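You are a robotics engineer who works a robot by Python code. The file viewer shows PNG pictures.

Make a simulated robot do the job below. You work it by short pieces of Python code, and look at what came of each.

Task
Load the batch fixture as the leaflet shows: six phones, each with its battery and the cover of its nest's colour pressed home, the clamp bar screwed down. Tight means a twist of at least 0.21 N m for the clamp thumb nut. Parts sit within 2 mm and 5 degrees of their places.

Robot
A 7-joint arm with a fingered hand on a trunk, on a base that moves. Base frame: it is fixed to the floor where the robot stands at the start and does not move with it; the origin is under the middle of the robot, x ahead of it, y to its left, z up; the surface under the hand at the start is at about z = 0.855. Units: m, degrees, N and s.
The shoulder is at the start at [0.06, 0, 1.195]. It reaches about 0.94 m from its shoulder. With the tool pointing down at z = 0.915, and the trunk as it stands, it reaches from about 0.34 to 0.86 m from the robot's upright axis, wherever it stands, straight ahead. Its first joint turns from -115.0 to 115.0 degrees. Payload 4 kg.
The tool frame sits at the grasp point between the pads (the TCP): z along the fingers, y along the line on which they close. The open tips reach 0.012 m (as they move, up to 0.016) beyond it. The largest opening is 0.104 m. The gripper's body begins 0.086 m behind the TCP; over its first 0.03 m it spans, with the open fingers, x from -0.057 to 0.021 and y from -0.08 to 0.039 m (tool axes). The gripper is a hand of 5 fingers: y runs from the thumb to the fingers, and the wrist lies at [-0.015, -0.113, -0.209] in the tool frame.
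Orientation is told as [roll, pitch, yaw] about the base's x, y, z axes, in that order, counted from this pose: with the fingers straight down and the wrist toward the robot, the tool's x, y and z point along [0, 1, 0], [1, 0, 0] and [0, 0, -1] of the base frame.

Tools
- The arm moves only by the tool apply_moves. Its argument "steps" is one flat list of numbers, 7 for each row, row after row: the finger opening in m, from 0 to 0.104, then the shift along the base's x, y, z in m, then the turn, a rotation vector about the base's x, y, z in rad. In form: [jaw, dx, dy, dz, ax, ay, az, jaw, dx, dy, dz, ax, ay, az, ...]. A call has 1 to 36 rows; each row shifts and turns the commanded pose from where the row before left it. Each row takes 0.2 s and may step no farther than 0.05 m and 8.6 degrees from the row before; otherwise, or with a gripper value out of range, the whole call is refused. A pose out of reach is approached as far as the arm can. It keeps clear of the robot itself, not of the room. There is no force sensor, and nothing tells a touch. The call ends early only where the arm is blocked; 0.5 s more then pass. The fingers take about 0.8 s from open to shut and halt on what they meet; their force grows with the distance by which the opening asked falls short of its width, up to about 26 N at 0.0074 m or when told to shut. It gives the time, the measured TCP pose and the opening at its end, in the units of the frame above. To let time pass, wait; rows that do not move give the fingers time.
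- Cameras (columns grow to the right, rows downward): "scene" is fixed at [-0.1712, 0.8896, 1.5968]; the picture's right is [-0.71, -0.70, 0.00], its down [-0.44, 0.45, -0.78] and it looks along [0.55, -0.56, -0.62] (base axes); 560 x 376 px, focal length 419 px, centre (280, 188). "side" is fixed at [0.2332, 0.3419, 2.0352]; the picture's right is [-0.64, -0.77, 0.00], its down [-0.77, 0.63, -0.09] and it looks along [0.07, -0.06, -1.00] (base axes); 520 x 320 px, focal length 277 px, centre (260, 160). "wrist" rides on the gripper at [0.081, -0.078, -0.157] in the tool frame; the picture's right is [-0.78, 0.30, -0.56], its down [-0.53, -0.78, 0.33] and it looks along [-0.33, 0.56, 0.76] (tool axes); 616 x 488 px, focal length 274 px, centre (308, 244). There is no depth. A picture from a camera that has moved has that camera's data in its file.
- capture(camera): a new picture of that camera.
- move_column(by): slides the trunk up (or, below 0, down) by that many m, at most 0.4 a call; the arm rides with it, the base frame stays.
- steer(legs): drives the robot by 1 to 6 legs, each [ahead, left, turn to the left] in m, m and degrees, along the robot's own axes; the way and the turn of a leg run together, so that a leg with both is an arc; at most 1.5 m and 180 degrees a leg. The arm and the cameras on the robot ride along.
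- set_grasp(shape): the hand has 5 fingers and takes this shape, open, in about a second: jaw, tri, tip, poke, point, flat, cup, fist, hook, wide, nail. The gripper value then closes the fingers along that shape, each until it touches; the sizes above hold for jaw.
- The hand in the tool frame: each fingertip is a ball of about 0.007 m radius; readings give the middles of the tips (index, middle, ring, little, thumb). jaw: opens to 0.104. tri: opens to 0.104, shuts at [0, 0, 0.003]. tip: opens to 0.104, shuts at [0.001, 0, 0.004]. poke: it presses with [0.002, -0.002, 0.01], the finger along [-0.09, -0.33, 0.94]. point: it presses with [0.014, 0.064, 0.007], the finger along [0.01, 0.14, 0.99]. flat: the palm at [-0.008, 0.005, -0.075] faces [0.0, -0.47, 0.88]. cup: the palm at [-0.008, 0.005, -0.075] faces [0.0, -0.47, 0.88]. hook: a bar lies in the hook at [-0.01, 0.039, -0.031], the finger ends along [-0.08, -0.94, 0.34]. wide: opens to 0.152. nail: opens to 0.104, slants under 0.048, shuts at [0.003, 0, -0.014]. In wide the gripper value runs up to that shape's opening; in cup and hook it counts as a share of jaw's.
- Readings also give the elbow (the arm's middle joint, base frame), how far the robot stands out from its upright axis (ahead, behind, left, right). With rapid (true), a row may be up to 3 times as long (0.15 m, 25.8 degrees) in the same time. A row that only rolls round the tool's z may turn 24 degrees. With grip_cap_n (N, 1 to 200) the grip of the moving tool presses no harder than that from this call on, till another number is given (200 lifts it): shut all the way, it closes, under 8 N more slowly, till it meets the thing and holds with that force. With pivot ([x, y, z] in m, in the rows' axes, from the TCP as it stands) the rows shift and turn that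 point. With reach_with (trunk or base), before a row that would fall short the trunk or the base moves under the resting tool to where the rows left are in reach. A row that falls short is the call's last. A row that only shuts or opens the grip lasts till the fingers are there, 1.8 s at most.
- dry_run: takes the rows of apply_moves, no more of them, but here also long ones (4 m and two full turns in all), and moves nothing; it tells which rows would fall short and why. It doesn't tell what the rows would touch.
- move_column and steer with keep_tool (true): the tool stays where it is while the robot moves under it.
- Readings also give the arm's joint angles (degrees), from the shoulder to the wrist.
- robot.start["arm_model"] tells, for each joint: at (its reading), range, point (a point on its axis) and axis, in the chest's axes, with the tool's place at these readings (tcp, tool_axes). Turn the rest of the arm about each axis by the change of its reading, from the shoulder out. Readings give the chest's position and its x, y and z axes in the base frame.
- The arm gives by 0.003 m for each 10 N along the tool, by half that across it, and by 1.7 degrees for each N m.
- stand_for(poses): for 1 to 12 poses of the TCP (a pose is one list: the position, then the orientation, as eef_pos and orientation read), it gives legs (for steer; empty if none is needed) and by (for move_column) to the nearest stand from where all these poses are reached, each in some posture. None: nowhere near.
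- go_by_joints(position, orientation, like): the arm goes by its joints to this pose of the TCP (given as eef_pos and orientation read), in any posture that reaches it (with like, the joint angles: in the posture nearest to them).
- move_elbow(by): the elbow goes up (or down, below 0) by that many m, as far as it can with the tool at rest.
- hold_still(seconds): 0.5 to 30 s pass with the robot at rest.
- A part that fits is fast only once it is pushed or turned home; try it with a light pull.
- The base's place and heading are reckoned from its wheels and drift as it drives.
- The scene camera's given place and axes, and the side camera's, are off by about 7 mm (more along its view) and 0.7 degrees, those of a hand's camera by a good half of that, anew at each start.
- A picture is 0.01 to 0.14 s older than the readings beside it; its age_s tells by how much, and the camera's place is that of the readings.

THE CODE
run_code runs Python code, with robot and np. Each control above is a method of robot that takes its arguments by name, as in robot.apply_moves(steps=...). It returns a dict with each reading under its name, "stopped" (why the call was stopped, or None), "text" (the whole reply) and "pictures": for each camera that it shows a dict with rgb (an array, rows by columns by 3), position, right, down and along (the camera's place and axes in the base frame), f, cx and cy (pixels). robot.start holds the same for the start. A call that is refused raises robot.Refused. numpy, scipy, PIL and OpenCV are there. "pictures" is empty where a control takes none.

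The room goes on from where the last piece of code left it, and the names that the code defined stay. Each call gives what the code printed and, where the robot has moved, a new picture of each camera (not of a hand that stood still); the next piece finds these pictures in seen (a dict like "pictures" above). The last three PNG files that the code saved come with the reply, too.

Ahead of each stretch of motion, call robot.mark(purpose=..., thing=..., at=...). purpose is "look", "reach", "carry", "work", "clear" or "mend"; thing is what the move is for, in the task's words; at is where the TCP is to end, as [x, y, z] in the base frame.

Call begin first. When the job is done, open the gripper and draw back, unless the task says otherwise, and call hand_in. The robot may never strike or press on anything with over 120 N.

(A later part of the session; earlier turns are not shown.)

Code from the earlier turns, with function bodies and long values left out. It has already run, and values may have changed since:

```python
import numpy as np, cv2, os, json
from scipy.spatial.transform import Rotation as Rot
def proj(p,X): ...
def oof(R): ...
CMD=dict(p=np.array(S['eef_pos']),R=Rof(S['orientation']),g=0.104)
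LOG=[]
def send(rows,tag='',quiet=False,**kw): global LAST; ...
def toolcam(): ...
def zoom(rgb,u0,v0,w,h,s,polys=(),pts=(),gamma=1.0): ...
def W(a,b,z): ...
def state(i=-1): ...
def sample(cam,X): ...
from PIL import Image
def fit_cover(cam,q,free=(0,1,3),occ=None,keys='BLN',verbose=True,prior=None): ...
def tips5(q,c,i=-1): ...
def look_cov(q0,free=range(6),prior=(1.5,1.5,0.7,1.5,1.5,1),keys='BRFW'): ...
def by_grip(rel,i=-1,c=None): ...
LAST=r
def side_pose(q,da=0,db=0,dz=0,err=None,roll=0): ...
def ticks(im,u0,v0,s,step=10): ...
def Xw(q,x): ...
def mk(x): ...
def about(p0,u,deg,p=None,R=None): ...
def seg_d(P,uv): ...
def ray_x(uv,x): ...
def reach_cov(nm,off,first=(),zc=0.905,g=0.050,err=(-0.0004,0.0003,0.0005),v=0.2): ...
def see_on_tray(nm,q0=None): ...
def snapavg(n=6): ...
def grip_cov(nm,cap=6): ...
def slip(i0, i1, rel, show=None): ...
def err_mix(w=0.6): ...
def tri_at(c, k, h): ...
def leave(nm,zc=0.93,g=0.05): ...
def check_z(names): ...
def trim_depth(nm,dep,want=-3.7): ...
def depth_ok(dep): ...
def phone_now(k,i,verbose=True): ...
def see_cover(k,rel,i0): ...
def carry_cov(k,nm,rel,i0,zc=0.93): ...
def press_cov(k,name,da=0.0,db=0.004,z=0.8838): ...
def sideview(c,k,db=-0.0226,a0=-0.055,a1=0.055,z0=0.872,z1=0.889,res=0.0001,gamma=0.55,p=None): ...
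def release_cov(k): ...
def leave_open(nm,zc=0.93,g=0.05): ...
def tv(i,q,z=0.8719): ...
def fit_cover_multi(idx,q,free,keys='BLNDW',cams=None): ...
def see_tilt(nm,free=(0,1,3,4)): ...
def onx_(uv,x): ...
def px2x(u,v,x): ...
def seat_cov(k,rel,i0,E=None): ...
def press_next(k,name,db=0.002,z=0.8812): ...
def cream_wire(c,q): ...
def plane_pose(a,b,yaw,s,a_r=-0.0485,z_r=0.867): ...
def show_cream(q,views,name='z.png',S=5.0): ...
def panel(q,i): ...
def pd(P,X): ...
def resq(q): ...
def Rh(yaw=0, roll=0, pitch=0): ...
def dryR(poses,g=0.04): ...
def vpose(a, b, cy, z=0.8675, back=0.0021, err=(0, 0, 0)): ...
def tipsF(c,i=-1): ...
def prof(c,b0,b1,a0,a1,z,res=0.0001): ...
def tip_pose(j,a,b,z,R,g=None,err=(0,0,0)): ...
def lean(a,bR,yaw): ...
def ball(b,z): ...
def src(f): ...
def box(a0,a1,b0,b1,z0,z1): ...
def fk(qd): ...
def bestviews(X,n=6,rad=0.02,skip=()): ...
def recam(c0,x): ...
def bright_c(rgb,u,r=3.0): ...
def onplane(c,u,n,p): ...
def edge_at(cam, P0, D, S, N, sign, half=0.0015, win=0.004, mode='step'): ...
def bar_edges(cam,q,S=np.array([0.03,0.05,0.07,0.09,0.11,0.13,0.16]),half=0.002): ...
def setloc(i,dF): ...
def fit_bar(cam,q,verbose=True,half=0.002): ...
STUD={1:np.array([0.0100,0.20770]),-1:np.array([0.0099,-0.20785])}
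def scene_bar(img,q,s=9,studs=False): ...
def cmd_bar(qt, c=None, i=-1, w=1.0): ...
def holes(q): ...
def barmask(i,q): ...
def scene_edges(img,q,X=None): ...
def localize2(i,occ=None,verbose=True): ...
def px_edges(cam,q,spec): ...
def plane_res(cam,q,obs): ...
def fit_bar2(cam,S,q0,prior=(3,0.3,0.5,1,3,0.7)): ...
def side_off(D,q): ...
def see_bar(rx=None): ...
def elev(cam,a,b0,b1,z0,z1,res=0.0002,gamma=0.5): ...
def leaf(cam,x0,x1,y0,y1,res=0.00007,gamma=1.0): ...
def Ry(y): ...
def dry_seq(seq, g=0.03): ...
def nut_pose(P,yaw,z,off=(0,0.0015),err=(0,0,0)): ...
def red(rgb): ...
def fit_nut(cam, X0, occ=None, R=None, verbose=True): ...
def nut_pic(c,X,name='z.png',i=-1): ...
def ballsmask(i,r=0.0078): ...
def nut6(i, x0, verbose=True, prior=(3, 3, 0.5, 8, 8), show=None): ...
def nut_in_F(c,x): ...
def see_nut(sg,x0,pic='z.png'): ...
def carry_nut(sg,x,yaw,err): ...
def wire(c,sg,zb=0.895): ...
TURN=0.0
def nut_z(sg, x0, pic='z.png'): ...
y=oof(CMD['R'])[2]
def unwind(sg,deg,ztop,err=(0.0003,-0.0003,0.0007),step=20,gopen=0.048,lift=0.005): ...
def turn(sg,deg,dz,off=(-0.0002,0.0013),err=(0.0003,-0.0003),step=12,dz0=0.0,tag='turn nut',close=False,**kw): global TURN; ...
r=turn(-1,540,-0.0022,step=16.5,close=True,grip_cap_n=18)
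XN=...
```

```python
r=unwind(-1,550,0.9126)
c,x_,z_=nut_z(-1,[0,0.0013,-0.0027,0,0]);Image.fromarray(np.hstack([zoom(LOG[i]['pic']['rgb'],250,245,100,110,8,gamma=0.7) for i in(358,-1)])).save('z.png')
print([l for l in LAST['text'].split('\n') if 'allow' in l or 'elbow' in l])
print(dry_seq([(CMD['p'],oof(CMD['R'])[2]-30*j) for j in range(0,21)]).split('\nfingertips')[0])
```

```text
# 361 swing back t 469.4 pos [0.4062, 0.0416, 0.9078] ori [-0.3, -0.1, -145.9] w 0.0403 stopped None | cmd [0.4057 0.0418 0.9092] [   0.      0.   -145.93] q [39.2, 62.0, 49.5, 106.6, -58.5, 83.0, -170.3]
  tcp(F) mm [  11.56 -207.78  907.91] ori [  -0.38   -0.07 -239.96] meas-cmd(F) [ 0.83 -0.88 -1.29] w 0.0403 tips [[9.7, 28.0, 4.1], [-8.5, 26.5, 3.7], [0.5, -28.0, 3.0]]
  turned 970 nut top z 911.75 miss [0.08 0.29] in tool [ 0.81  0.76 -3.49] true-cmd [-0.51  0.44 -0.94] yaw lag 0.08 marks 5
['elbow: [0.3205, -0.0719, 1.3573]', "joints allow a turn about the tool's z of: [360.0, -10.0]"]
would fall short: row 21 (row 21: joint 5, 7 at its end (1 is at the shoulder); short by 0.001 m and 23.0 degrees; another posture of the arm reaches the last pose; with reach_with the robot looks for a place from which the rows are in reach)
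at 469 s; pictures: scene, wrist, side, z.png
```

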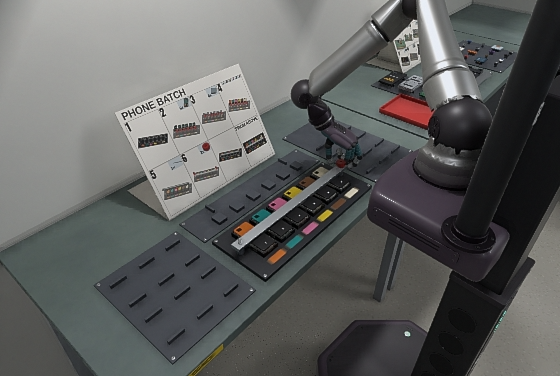

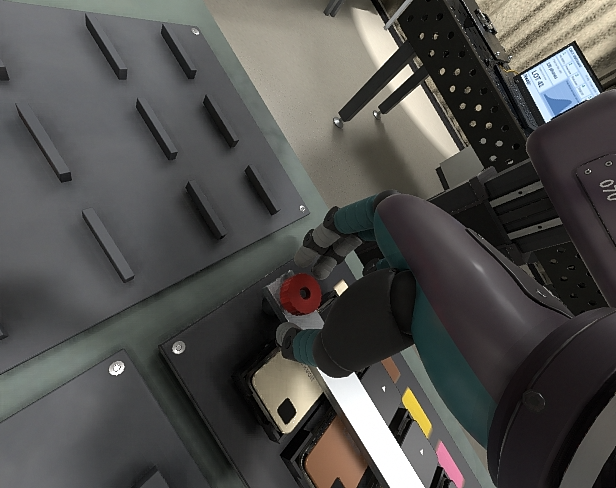

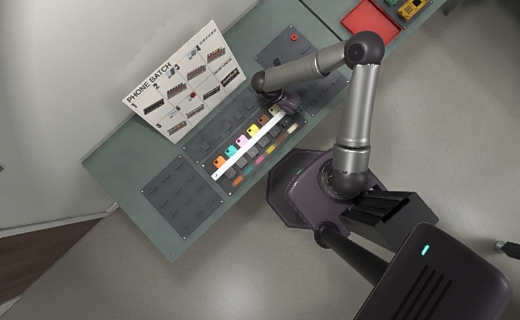

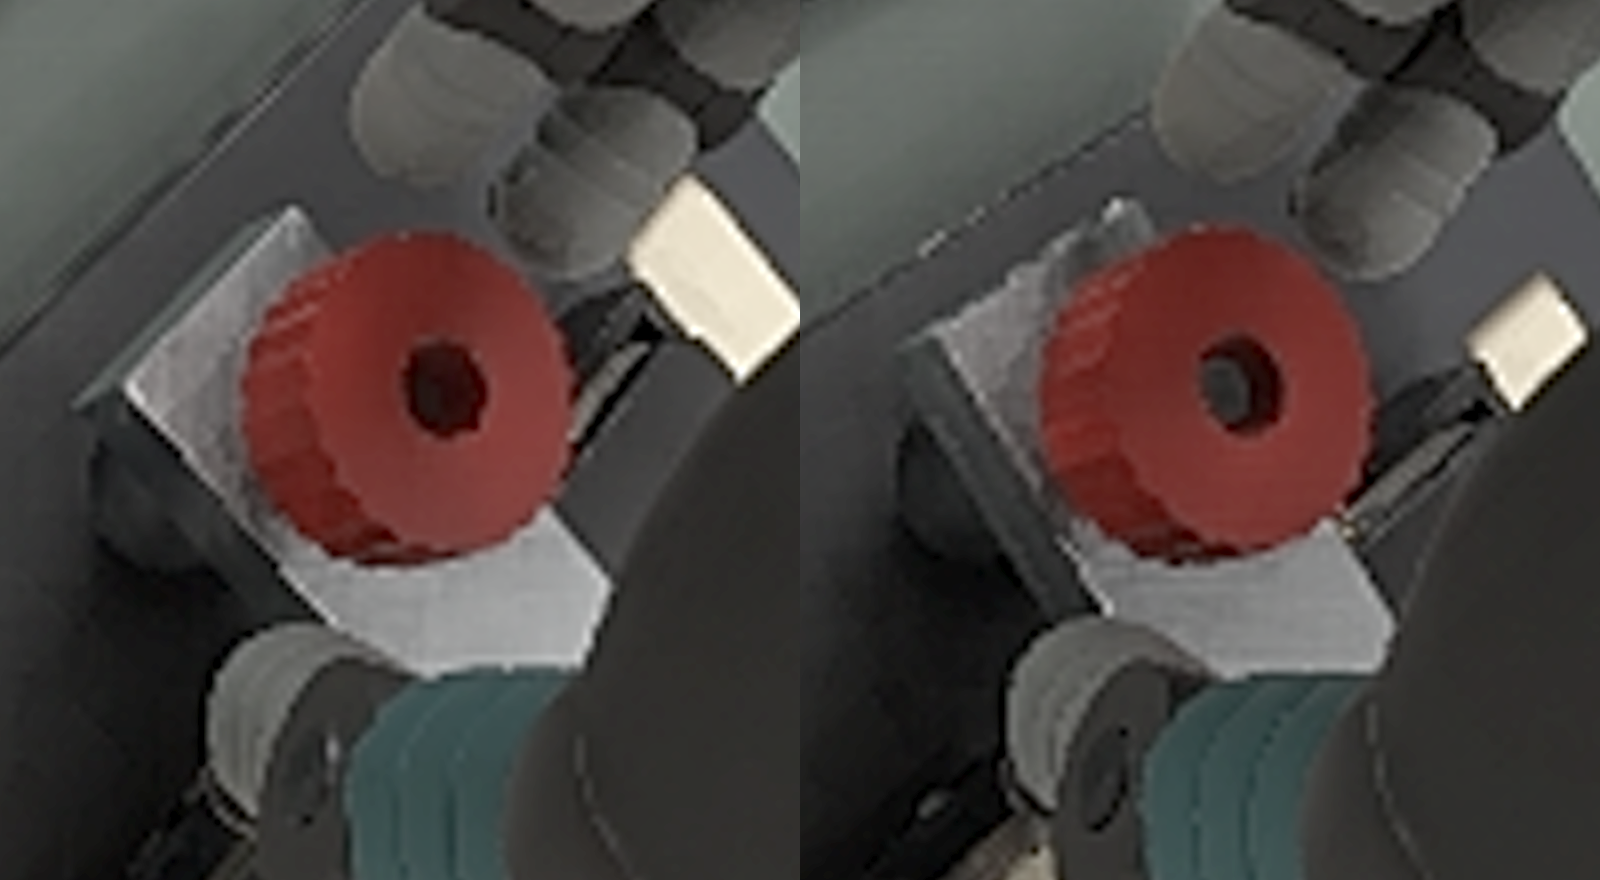

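```python
robot.mark(purpose='work',thing='screw the thumb nut tight',at=list(CMD['p']))
send([[0.034,0,0,0.0008,0,0,0],[0.008,0,0,0,0,0,0]],'grip nut',grip_cap_n=22);state();iR=snapavg(5)
def knurl(i,x=None,R=None):
    # the knurl unrolled: angle (tool frame) against height
    tc=dict(toolcam());tc['rgb']=LOG[i]['pic']['rgb'];x=nut6(i,[0,0.0013,-0.0035,0,0],prior=(3,3,0.01,0.5,0.5),verbose=False) if x is None else x
    A,Z=np.meshgrid(np.radians(np.arange(-75,35,0.2)),np.arange(-0.002,0.014,0.00008));P=x[:3]+np.stack([0.0138*np.cos(A),0.0138*np.sin(A),Z],-1)
    uv=proj(tc,P).astype(np.float32);im=cv2.remap(tc['rgb'],uv[...,0]-.5,uv[...,1]-.5,cv2.INTER_CUBIC).astype(float)[...,0]
    im=im-cv2.GaussianBlur(im,(0,0),30);return np.clip(128+im*5,0,255).astype(np.uint8)
def show_turn(idx,name='z.png'):
    top_=np.hstack([zoom(LOG[i]['pic']['rgb'],262,240,550/7,105,7,gamma=0.7)[:,:549] for i in idx]);bot=np.hstack([np.repeat(knurl(i)[:,:549,None],3,2) for i in idx])
    Image.fromarray(np.vstack([top_,bot])).save(name)
r=turn(-1,210,-0.0009,step=14)
c,XN,z_=nut_z(-1,XN);iA=len(LOG)-1;show_turn([iR,iA])
```

```text
# 363 grip nut t 471.3 pos [0.406, 0.0407, 0.9071] ori [-0.3, -0.1, -145.9] w 0.0228 stopped None | cmd [0.4057 0.0418 0.91  ] [   0.      0.   -145.93] q [39.3, 62.0, 49.4, 106.6, -58.5, 83.0, -170.4]
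  tcp(F) mm [  11.2  -207.84  907.81] ori [  -0.39   -0.06 -240.04] meas-cmd(F) [ 0.48 -0.94 -2.19] w 0.0228 tips [[9.8, 17.4, 2.8], [-9.6, 16.2, 3.4], [-0.4, -17.9, 2.3]]
# 365 turn nut t 475.3 pos [0.4039, 0.0406, 0.9075] ori [0.0, -0.2, 3.8] w 0.0217 stopped None | cmd [0.4034 0.0412 0.9091] [0.   0.   4.07] q [75.4, 57.3, 49.6, 138.5, 20.0, -30.0, -75.3]
  tcp(F) mm [   8.74 -208.49  907.29] ori [ -0.04  -0.2  -90.27] meas-cmd(F) [ 0.44 -1.14 -1.81] w 0.0217 tips [[9.8, 17.2, 3.8], [-9.6, 16.2, 3.4], [0.3, -17.5, 1.7]]
  turned 1180 nut top z 911.18 miss [0.23 0.22] in tool [ 1.3   1.42 -4.08] true-cmd [ 0.41 -1.58 -2.  ] yaw lag -0.20 marks 4
at 475 s; pictures: scene, wrist, side, z.png
```

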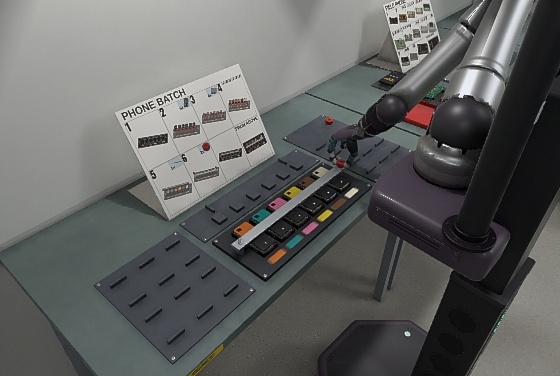

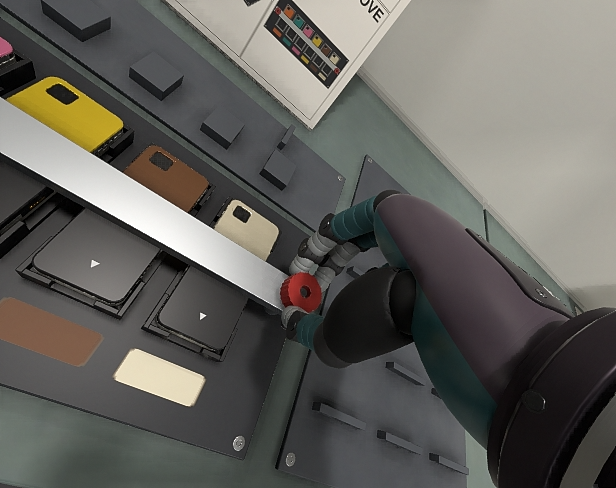

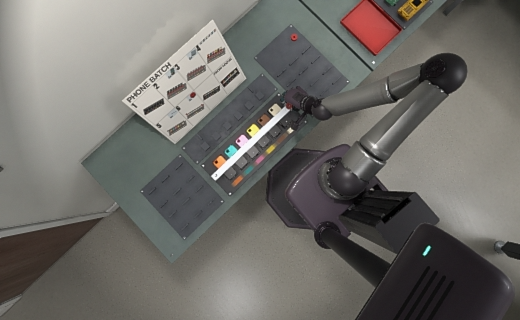

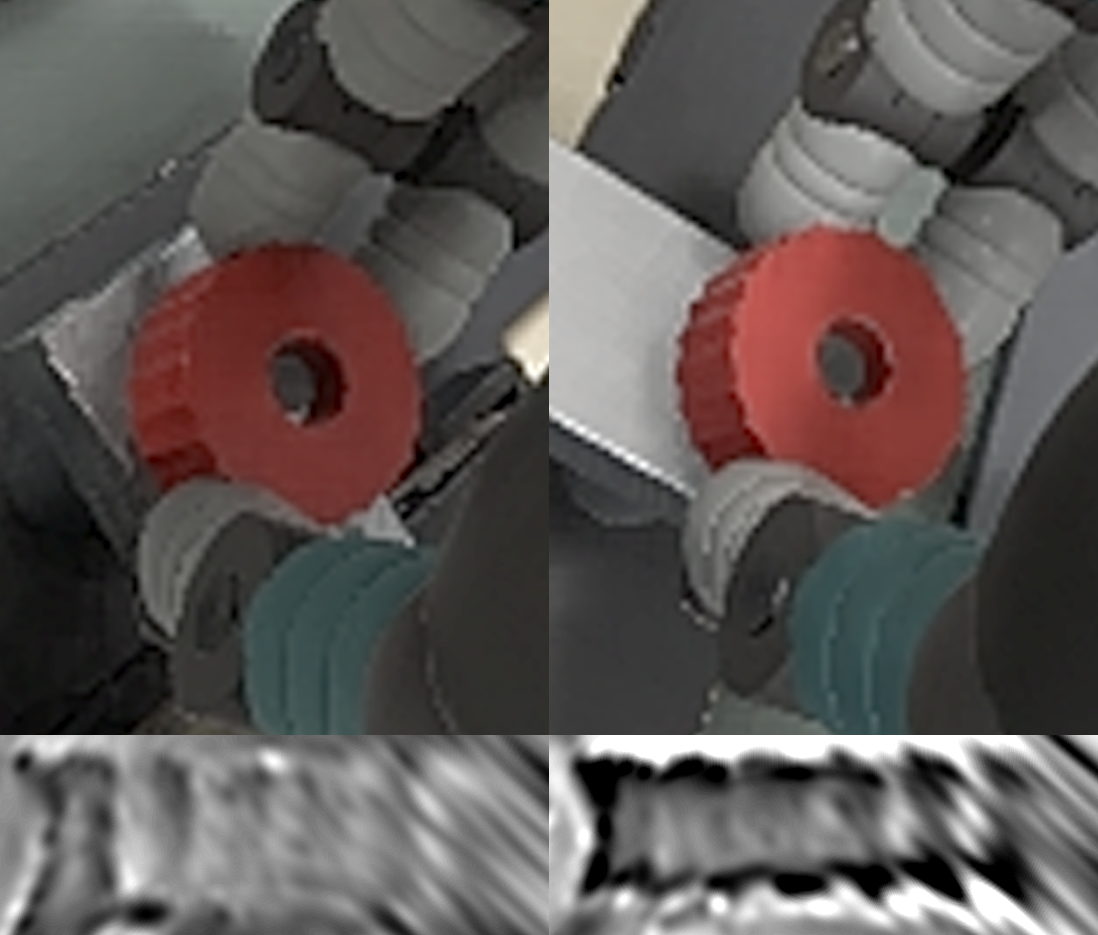

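```python
r=turn(-1,90,-0.0004,step=10,dz0=-0.001,off=(0.0003,0.0013))
c,XN,z_=nut_z(-1,XN);iB2=len(LOG)-1;show_turn([iR,iA,iB2])
```

```text
# 367 turn nut t 478.0 pos [0.4042, 0.0408, 0.9072] ori [-0.3, 0.0, -86.0] w 0.02 stopped None | cmd [0.4043 0.0424 0.9077] [  0.     0.   -85.93] q [50.0, 73.8, 63.3, 126.7, 75.6, -94.2, -17.8]
  tcp(F) mm [   9.22 -207.85  907.13] ori [  -0.31    0.04 -180.01] meas-cmd(F) [-0.08 -1.6  -0.57] w 0.02 tips [[10.1, 16.0, 3.0], [-8.5, 15.3, 2.7], [0.1, -18.4, 3.0]]
  turned 1270 nut top z 910.65 miss [ 0.21 -0.22] in tool [ 1.08  0.44 -3.98] true-cmd [-0.29 -1.38 -1.02] yaw lag -0.06 marks 3
at 478 s; pictures: scene, wrist, side, z.png
```

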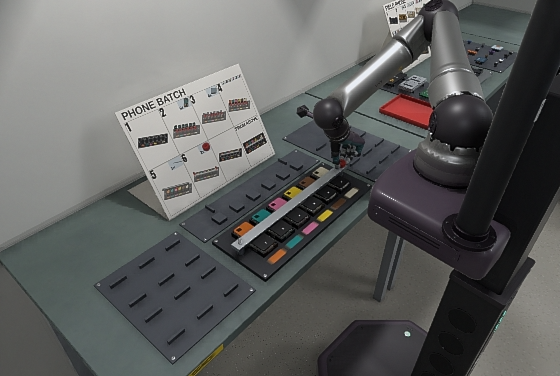

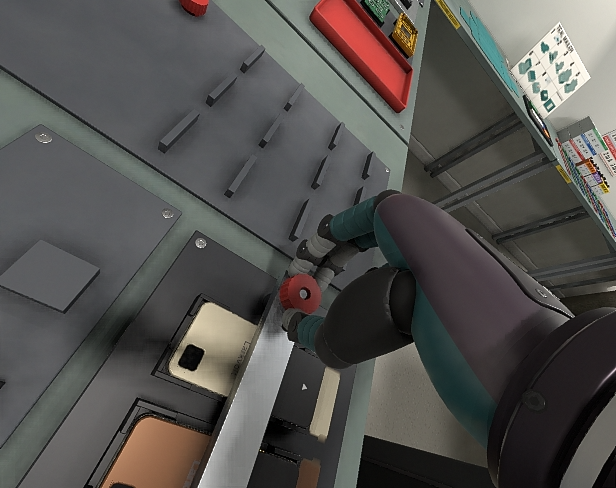

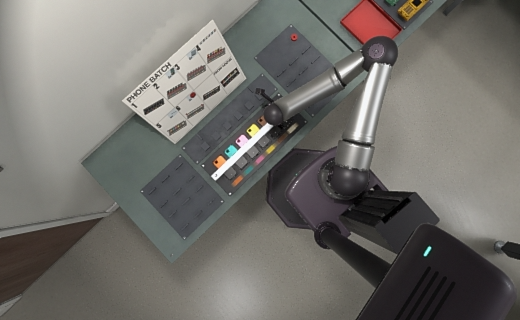

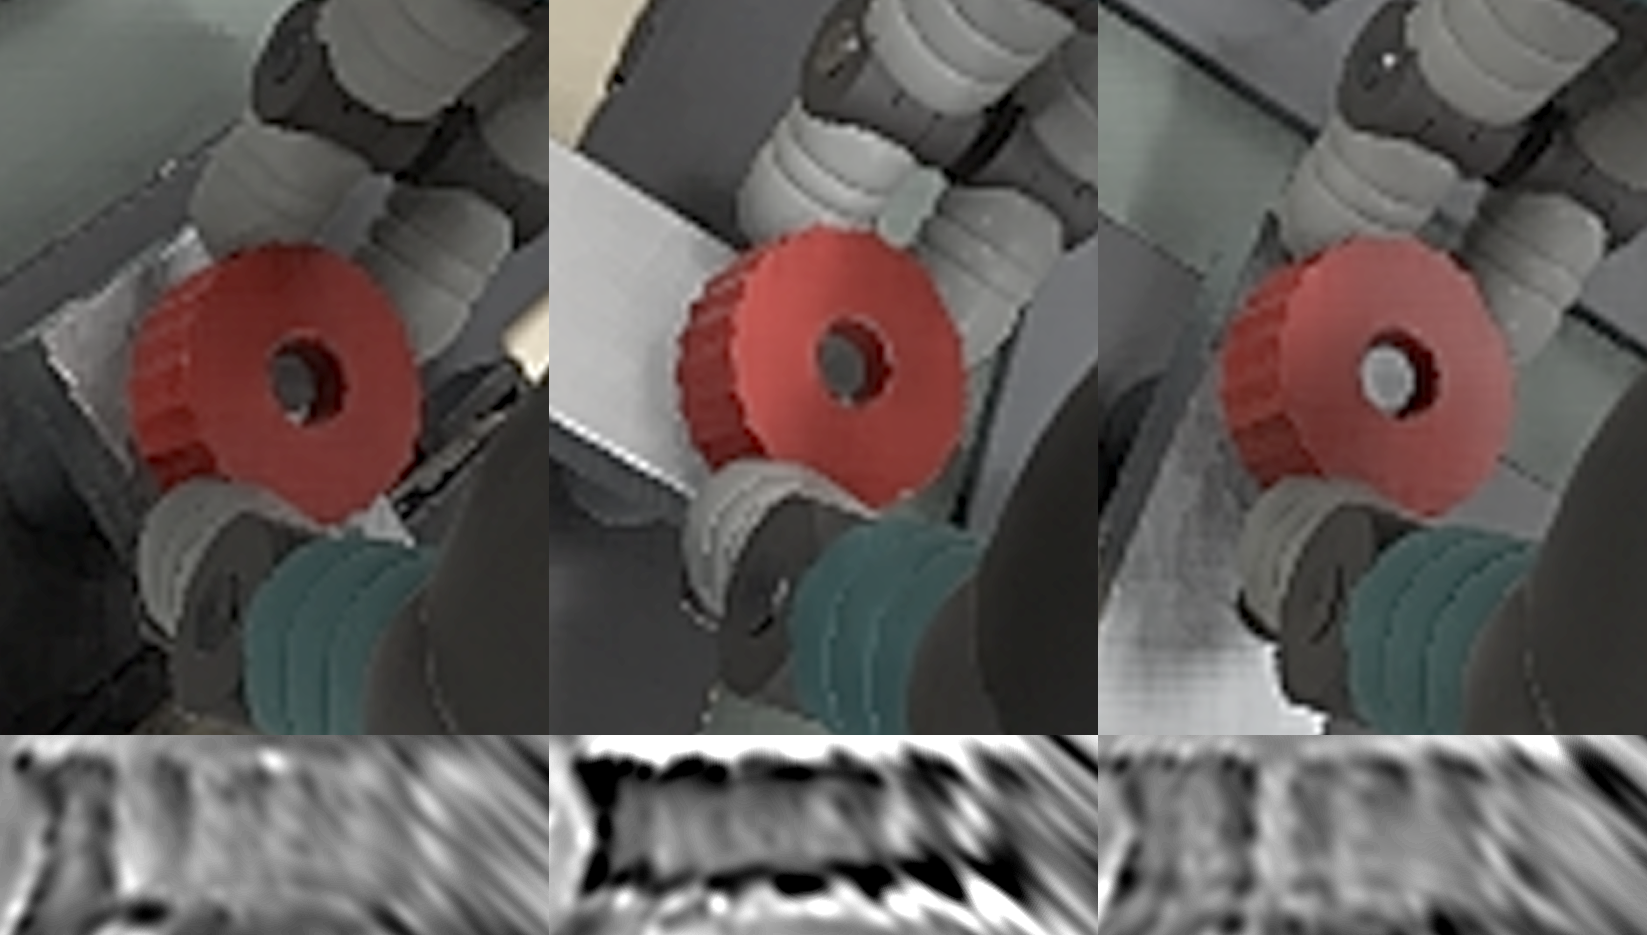

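```python
def rim_prof(i,x=None):
    tc=dict(toolcam());tc['rgb']=LOG[i]['pic']['rgb'];x=nut6(i,[0,0.0013,-0.0035,0,0],prior=(3,3,0.01,0.5,0.5),verbose=False) if x is None else x
    an=np.arange(-180,180,0.5);A=np.radians(an);U=np.stack([np.cos(A),np.sin(A),0*A],1);out={}
    # far rim against the background, and the side's shading
    rs=np.arange(0.0126,0.0150,0.0001);S_=sample(tc,x[:3]+U[:,None]*rs[None,:,None])[0].astype(float);out['rim']=(S_[...,0]-0.5*(S_[...,1]+S_[...,2])).mean(1);out['rimL']=S_.mean((1,2))
    zs=np.arange(0.002,0.010,0.0002);S_=sample(tc,x[:3]+U[:,None]*0.0138+np.array([0,0,1])*zs[None,:,None])[0].astype(float);out['side']=S_[...,0].mean(1)
    return an,out
from scipy.ndimage import gaussian_filter1d as gf
def spec(i,key,a0,a1,Ns=np.arange(14,50)):
    an,o=rim_prof(i);v=o[key]-gf(o[key],24,mode='wrap');m=((an-a0)%360)<=((a1-a0)%360);w=np.zeros_like(an);idx=np.argsort((an-a0)%360)[:m.sum()];w[idx]=np.hanning(m.sum())
    return np.array([(v*w*np.exp(-1j*N*np.radians(an))).sum()/w.sum() for N in Ns]),Ns
for i,key,a0,a1 in((339,'side',-100,10),(339,'rim',60,220),(358,'side',-100,10),(362,'side',-100,10),(358,'rim',150,240)):
    F_,Ns=spec(i,key,a0,a1);k=np.argsort(-abs(F_))[:4];print(i,key,[(int(Ns[j]),round(abs(F_[j]),2)) for j in k])
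im=np.full((900,1440,3),255,np.uint8)
for r_,i in enumerate((339,341,343,350,352,354,364,366,368)):
    an,o=rim_prof(i);m=(an>-100)&(an<20);v=o['side'][m];v=(v-v.mean())*1.6
    cv2.polylines(im,[np.c_[(an[m]+100)*12,50+100*r_-v].astype(np.int32)],False,(200,0,0),1,cv2.LINE_AA);cv2.putText(im,str(i),(2,30+100*r_),0,0.6,(0,0,0),1)
for a in range(-90,20,15): cv2.line(im,((a+100)*12,0),((a+100)*12,900),(180,180,180),1)
Image.fromarray(im).save('a.png')
```

```text
339 side [(24, np.float64(2.74)), (23, np.float64(2.72)), (25, np.float64(2.51)), (22, np.float64(2.45))]
339 rim [(24, np.float64(0.97)), (23, np.float64(0.87)), (25, np.float64(0.85)), (22, np.float64(0.62))]
358 side [(24, np.float64(1.0)), (25, np.float64(0.99)), (23, np.float64(0.98)), (26, np.float64(0.94))]
362 side [(14, np.float64(2.02)), (15, np.float64(1.69)), (16, np.float64(1.37)), (17, np.float64(1.06))]
358 rim [(23, np.float64(0.88)), (24, np.float64(0.86)), (22, np.float64(0.84)), (25, np.float64(0.78))]
at 478 s; pictures: a.png
```

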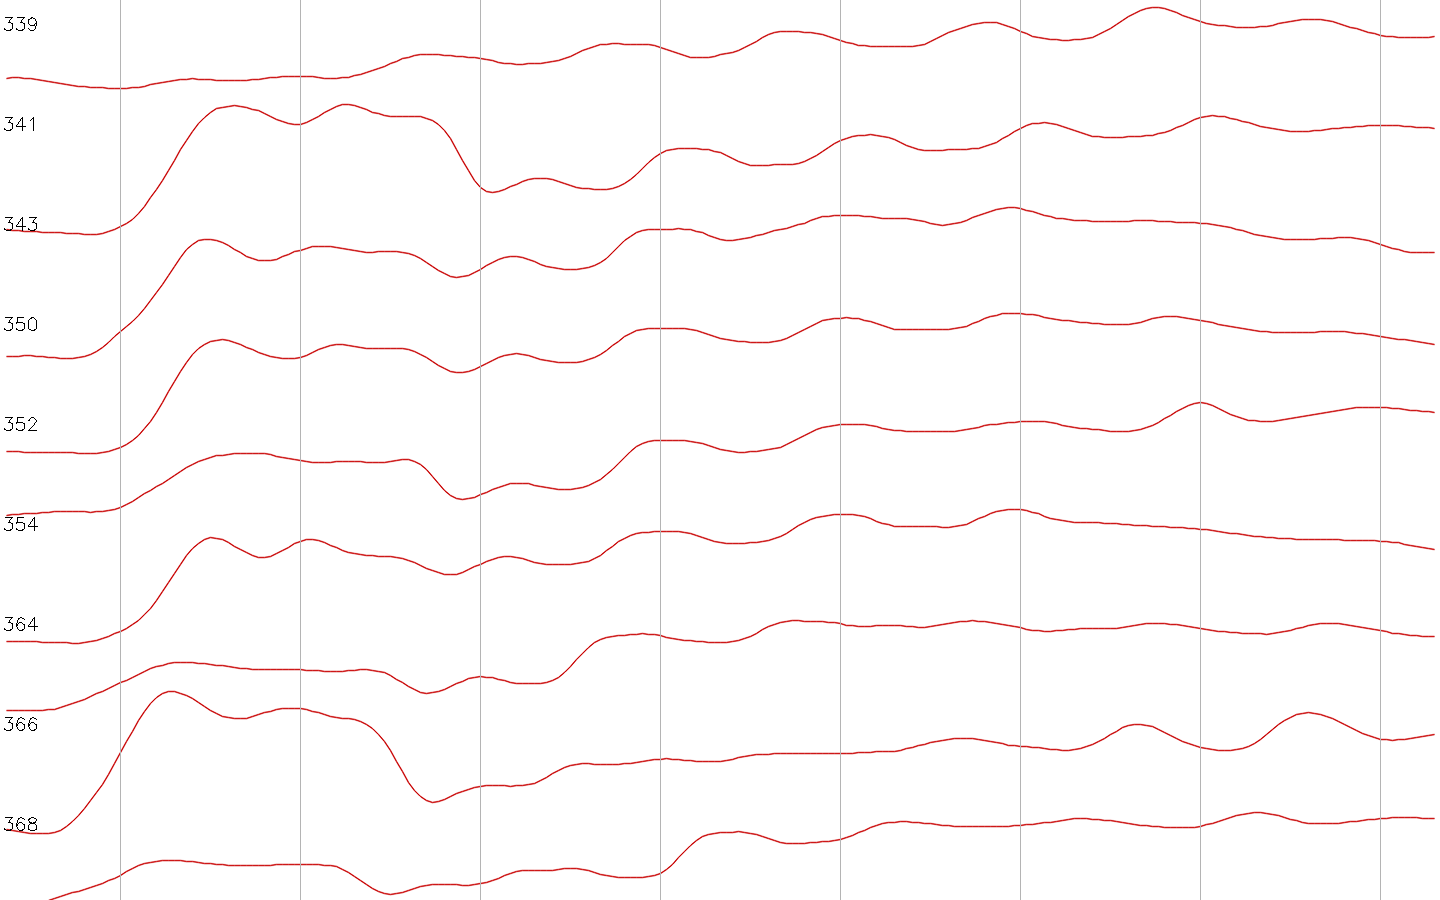

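```python
def phase(i):
    an,o=rim_prof(i);v=o['side']-gf(o['side'],16,mode='wrap');m=(an>-52)&(an<18);w=np.zeros_like(an);w[m]=np.hanning(m.sum());F_=(v*w*np.exp(-24j*np.radians(an))).sum()/w.sum()
    return round(float(-np.degrees(np.angle(F_))/24),1),round(float(abs(F_)),1)
def plot_side(idx,name='a.png'):
    im=np.full((100*len(idx),1440,3),255,np.uint8)
    for r_,i in enumerate(idx):
        an,o=rim_prof(i);m=(an>-100)&(an<20);v=o['side'][m];v=(v-v.mean())*1.6
        cv2.polylines(im,[np.c_[(an[m]+100)*12,50+100*r_-v].astype(np.int32)],False,(200,0,0),1,cv2.LINE_AA);cv2.putText(im,str(i),(2,30+100*r_),0,0.6,(0,0,0),1)
    for a in range(-90,20,15): cv2.line(im,((a+100)*12,0),((a+100)*12,900),(180,180,180),1)
    Image.fromarray(im).save(name)
r=turn(-1,22,0,step=6,off=(0.0003,0.0013))
c,XN,z_=nut_z(-1,XN);iC=len(LOG)-1;show_turn([iA,iB2,iC])
print([(i,phase(i)) for i in(343,350,352,354,356,iR,iA,iB2,iC)])
```

```text
# 369 turn nut t 479.6 pos [0.4044, 0.0409, 0.9071] ori [-0.2, -0.1, -107.7] w 0.0198 stopped None | cmd [0.4048 0.0424 0.9077] [   0.      0.   -107.93] q [47.3, 73.2, 63.5, 119.1, 89.9, -95.9, -4.5]
  tcp(F) mm [   9.58 -207.32  907.24] ori [  -0.22   -0.07 -201.83] meas-cmd(F) [-0.23 -1.09 -0.46] w 0.0198 tips [[10.1, 16.0, 3.0], [-8.5, 15.3, 2.7], [0.1, -18.4, 3.0]]
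  turned 1292 nut top z 910.75 miss [ 0. -0.] in tool [ 0.99  0.27 -3.89] true-cmd [-0.74 -1.   -0.84] yaw lag 0.24 marks 2
[(343, (-0.2, 1.7)), (350, (-0.1, 2.1)), (352, (0.3, 2.4)), (354, (-0.1, 2.0)), (356, (1.2, 2.0)), (364, (-3.4, 1.3)), (366, (-5.2, 2.4)), (368, (5.3, 1.8)), (370, (5.4, 1.6))]
at 480 s; pictures: scene, wrist, side, z.png
```

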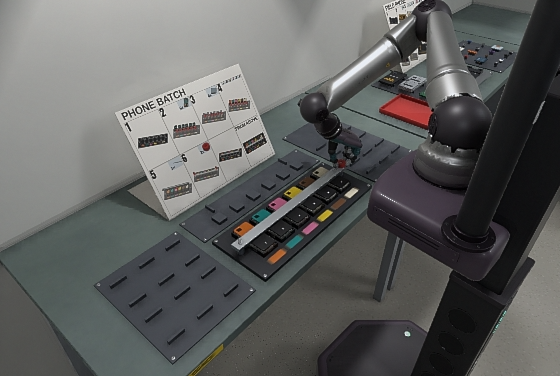

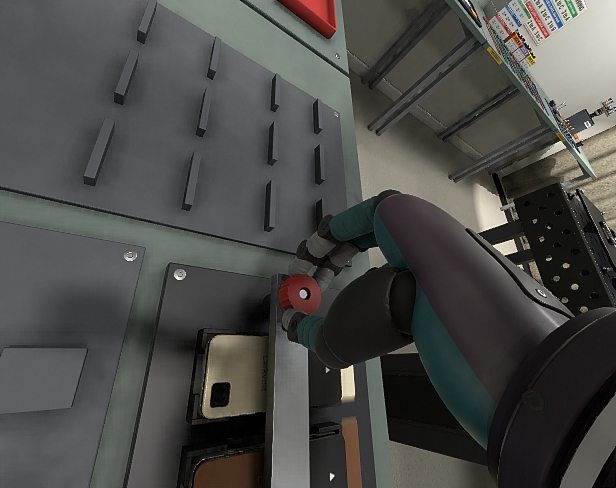

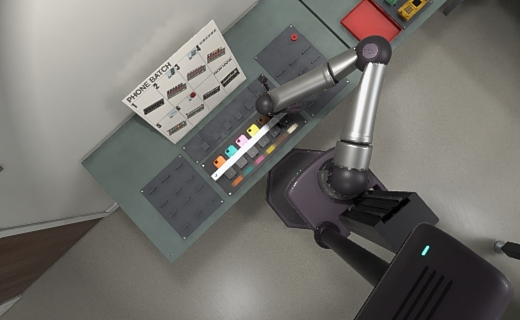

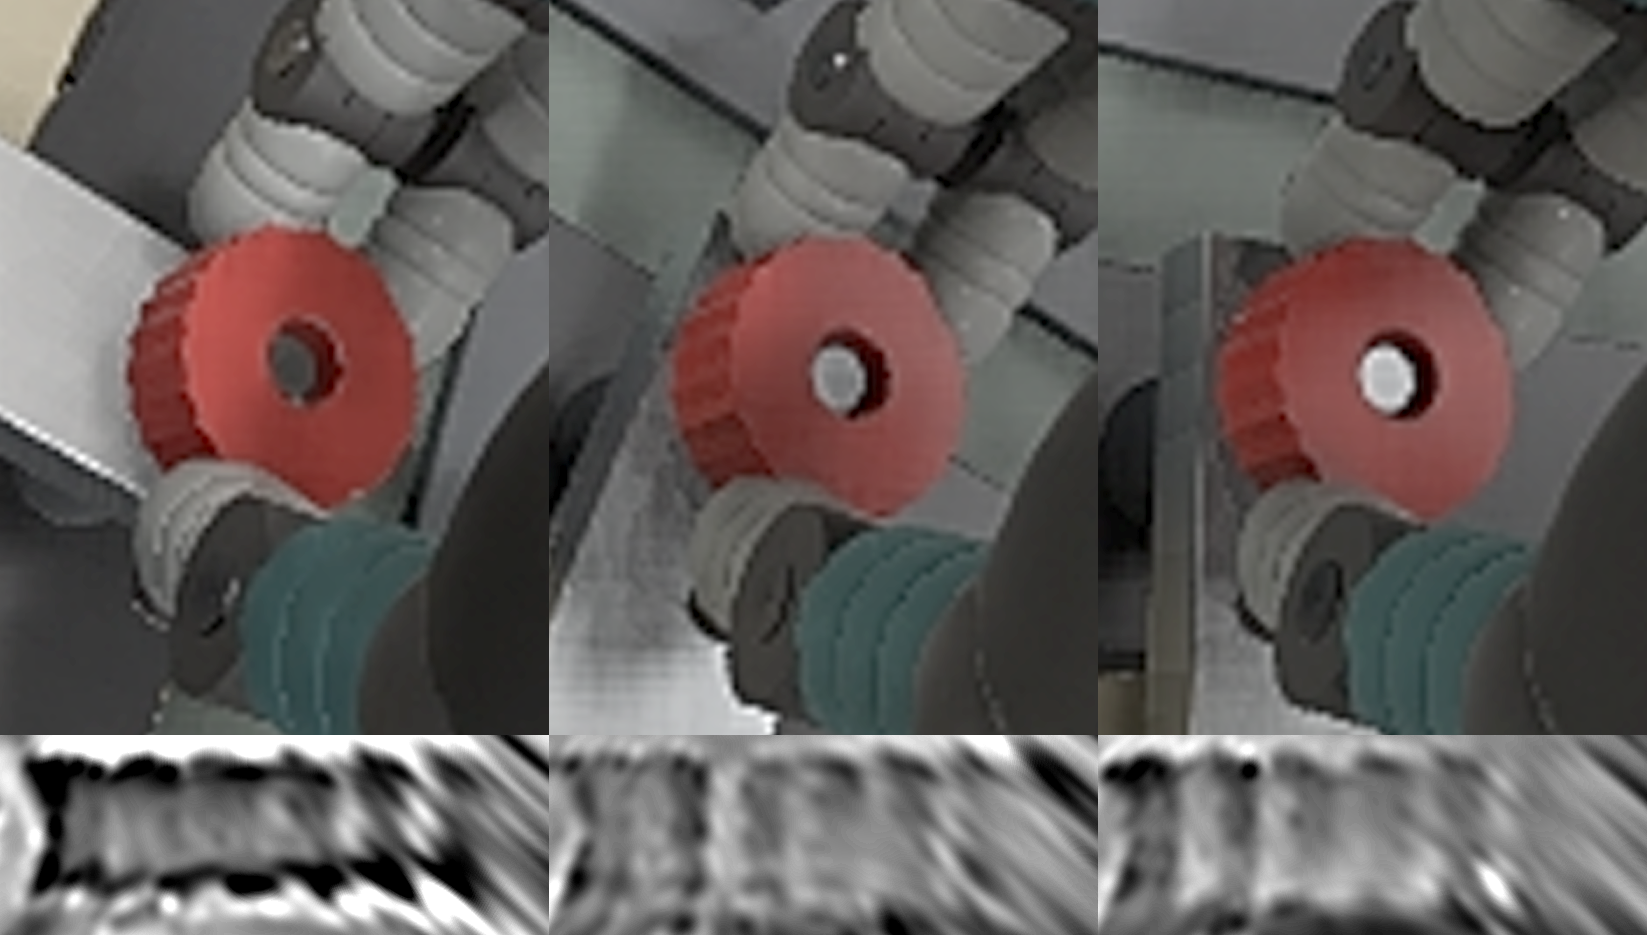

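```python
r=turn(-1,67,-0.0003,step=8,off=(0.0003,0.0013))
c,XN,z_=nut_z(-1,XN);iD=len(LOG)-1;show_turn([iB2,iC,iD])
print([(i,phase(i)) for i in(iB2,iC,iD)]);print([l for l in LAST['text'].split('\n') if 'allow' in l])
```

```text
# 371 turn nut t 482.3 pos [0.4066, 0.0405, 0.9064] ori [-0.4, -0.3, -174.6] w 0.0196 stopped None | cmd [0.4059 0.0415 0.9074] [   0.      0.   -174.93] q [53.0, 78.0, 66.1, 100.3, 120.5, -95.2, 33.4]
  tcp(F) mm [  11.45 -207.44  905.95] ori [  -0.44   -0.37 -268.78] meas-cmd(F) [ 0.55 -0.22 -1.45] w 0.0196 tips [[9.0, 14.9, 2.9], [-9.0, 15.7, 3.1], [-0.8, -18.4, 1.5]]
  turned 1359 nut top z 910.79 miss [0.01 0.01] in tool [ 0.61  0.21 -4.12] true-cmd [-0.82  0.04 -0.72] yaw lag 0.28 marks 4
[(368, (5.3, 1.8)), (370, (5.4, 1.6)), (372, (1.9, 5.5))]
["joints allow a turn about the tool's z of: [180.0, -360.0]"]
at 482 s; pictures: scene, wrist, side, z.png
```

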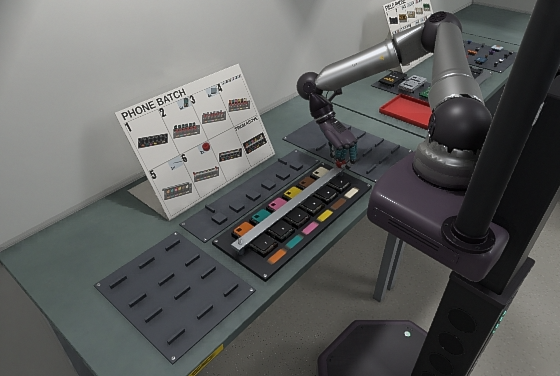

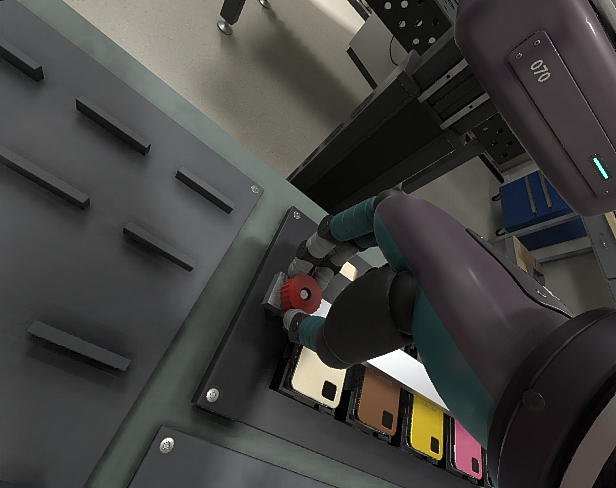

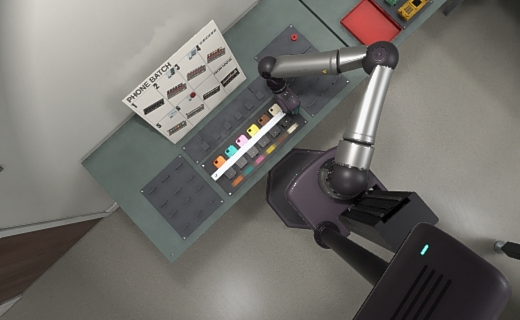

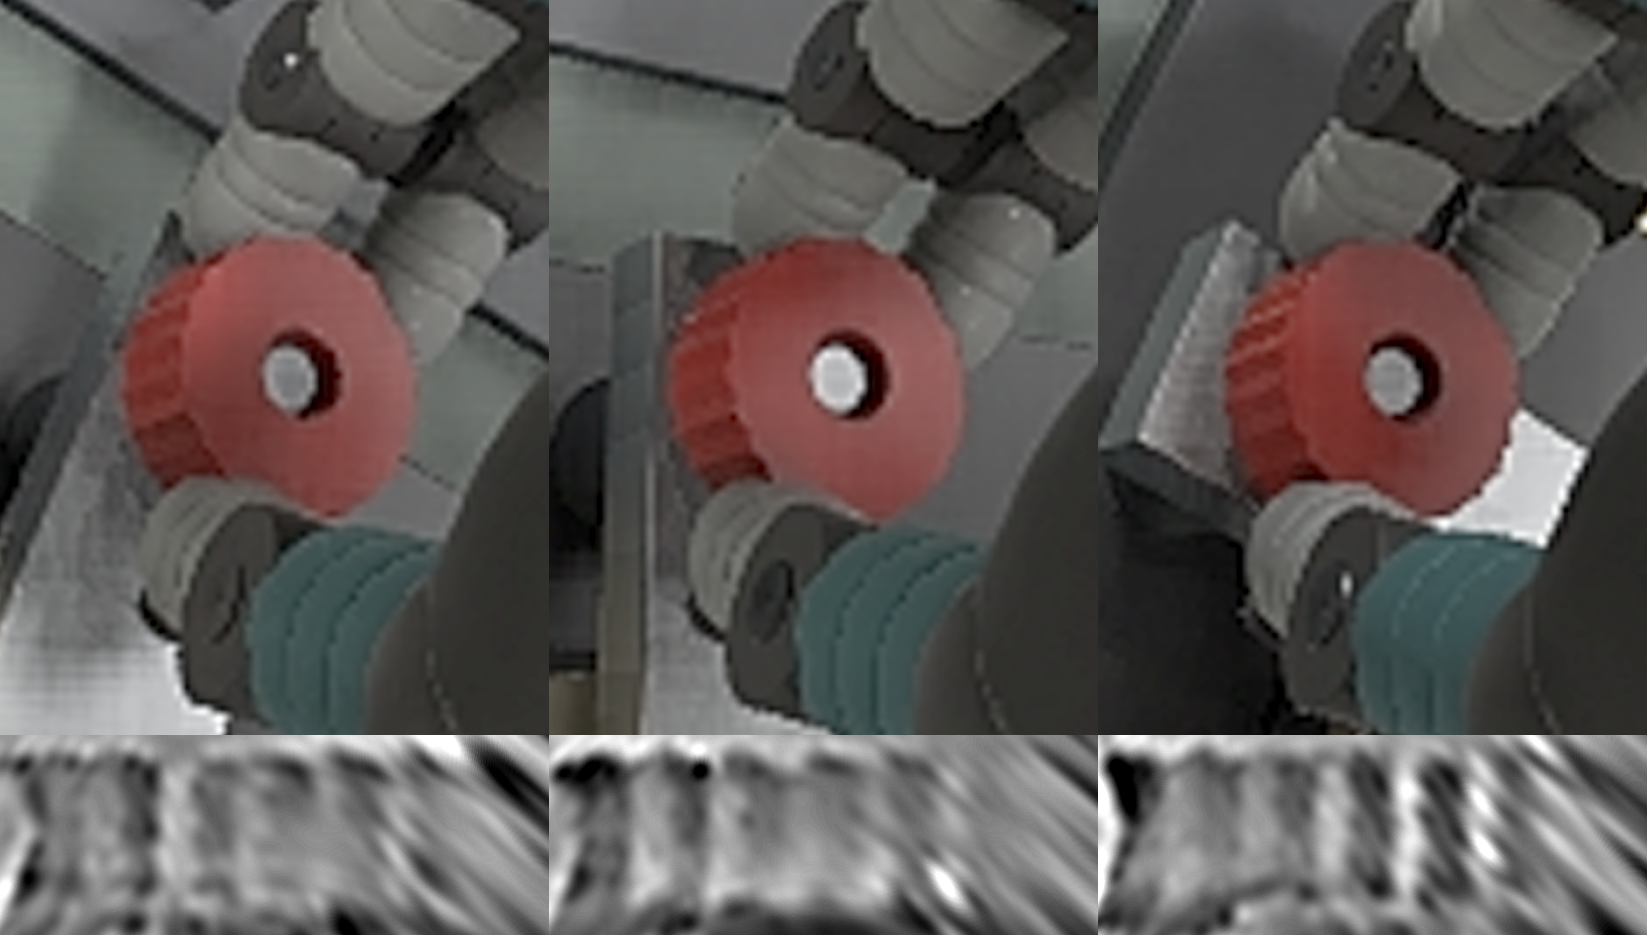

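```python
r=turn(-1,7,0,step=4,off=(0.0003,0.0013))
c,XN,z_=nut_z(-1,XN);iE=len(LOG)-1;show_turn([iD,iE])
print([(i,phase(i)) for i in(iD,iE)]);plot_side([iA,iB2,iC,iD,iE])
```

```text
# 373 turn nut t 483.4 pos [0.4068, 0.0408, 0.9062] ori [-0.3, -0.4, 178.4] w 0.0207 stopped None | cmd [0.406  0.0413 0.9074] [  0.     0.   178.07] q [54.4, 79.4, 66.7, 99.3, 122.0, -94.3, 38.0]
  tcp(F) mm [  11.53 -208.33  905.89] ori [-0.29 -0.38 84.35] meas-cmd(F) [ 0.61 -0.94 -1.51] w 0.0207 tips [[9.4, 16.6, 2.8], [-9.0, 15.7, 3.1], [0.9, -17.4, 2.8]]
  turned 1366 nut top z 910.85 miss [-0.04 -0.03] in tool [ 1.09  0.48 -4.38] true-cmd [-0.5   0.57 -0.93] yaw lag 0.43 marks 4
[(372, (1.9, 5.5)), (374, (4.3, 5.7))]
at 483 s; pictures: scene, wrist, side, z.png, a.png
```

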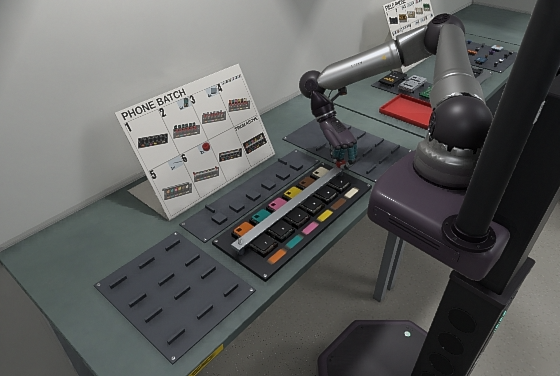

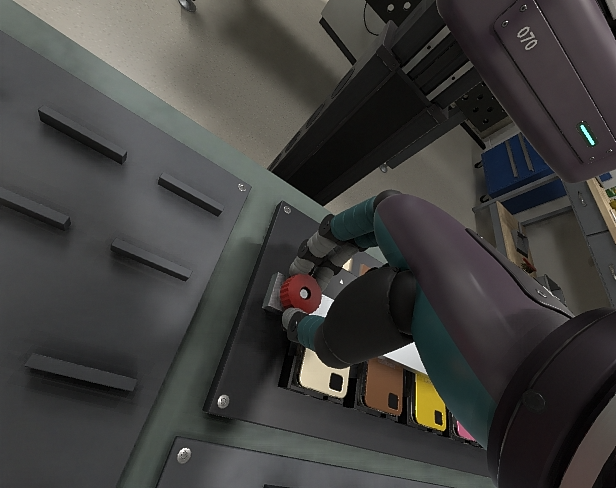

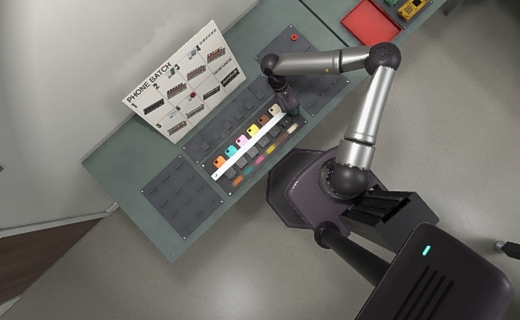

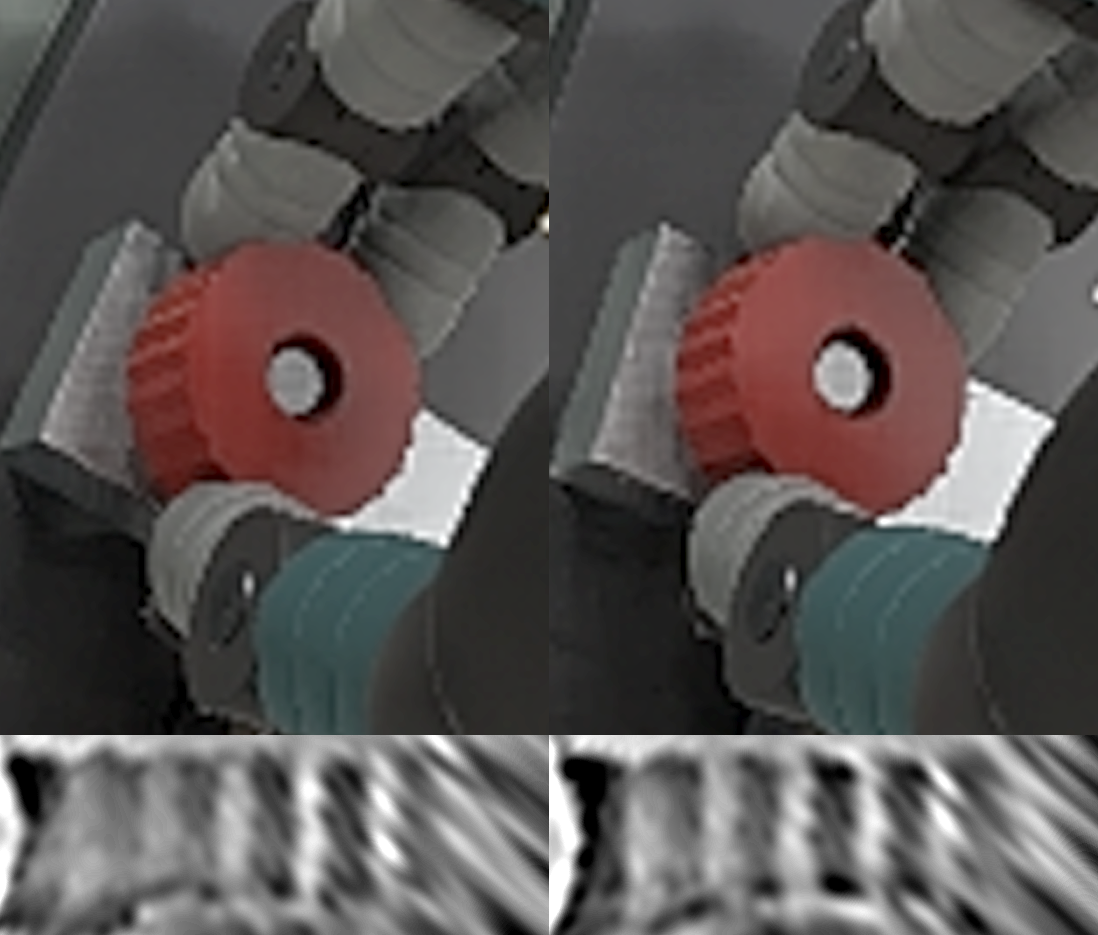

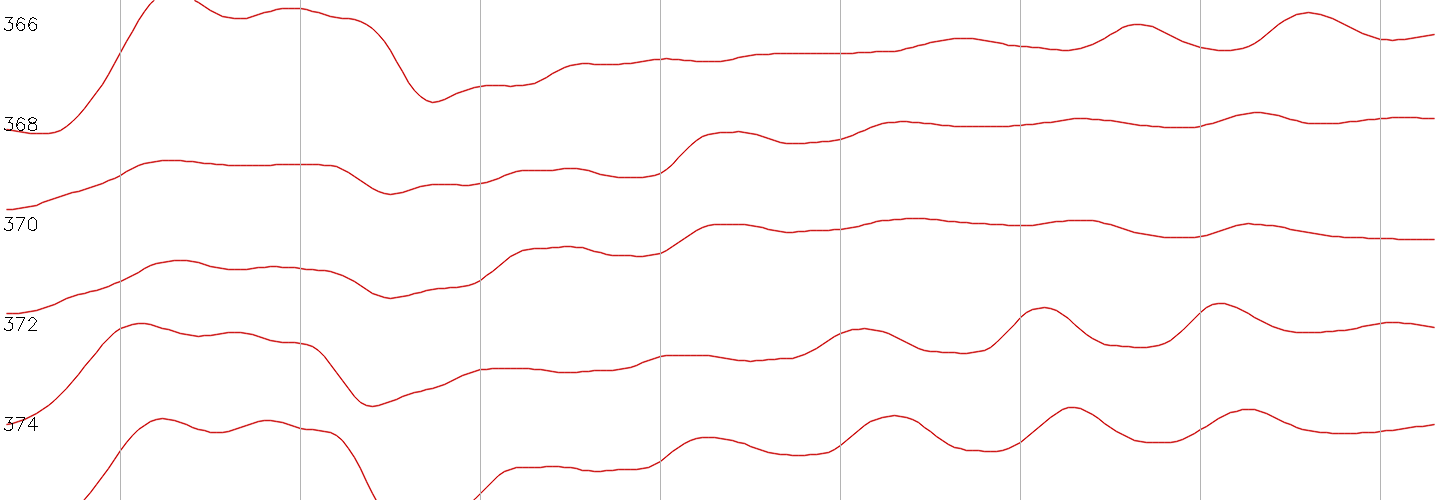

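```python
r=turn(-1,97,-0.0004,step=8,off=(0.0003,0.001),dz0=-0.0005)
c,XN,z_=nut_z(-1,XN);iF=len(LOG)-1;show_turn([iA,iE,iF])
print([(i,phase(i)) for i in(iE,iF)]);plot_side([iA,iB2,iC,iD,iE,iF]);print([l for l in LAST['text'].split('\n') if 'allow' in l])
```

```text
# 375 turn nut t 486.9 pos [0.4054, 0.0389, 0.9064] ori [0.1, -0.2, 81.3] w 0.021 stopped None | cmd [0.4048 0.0401 0.9065] [ 0.    0.   81.07] q [81.7, 74.4, 64.3, 113.0, 138.9, -46.2, 98.1]
  tcp(F) mm [  10.18 -209.39  906.39] ori [  0.05  -0.2  -12.76] meas-cmd(F) [ 0.51 -0.79 -0.11] w 0.021 tips [[10.0, 17.1, 2.8], [-9.6, 16.8, 3.3], [-1.4, -16.3, 2.1]]
  turned 1463 nut top z 910.72 miss [-0.09  0.14] in tool [ 0.85  1.49 -4.49] true-cmd [ 0.65 -0.74 -0.27] yaw lag 0.24 marks 7
[(374, (4.3, 5.7)), (376, (3.6, 0.5))]
["joints allow a turn about the tool's z of: [80.0, -360.0]"]
at 487 s; pictures: scene, wrist, side, z.png, a.png
```

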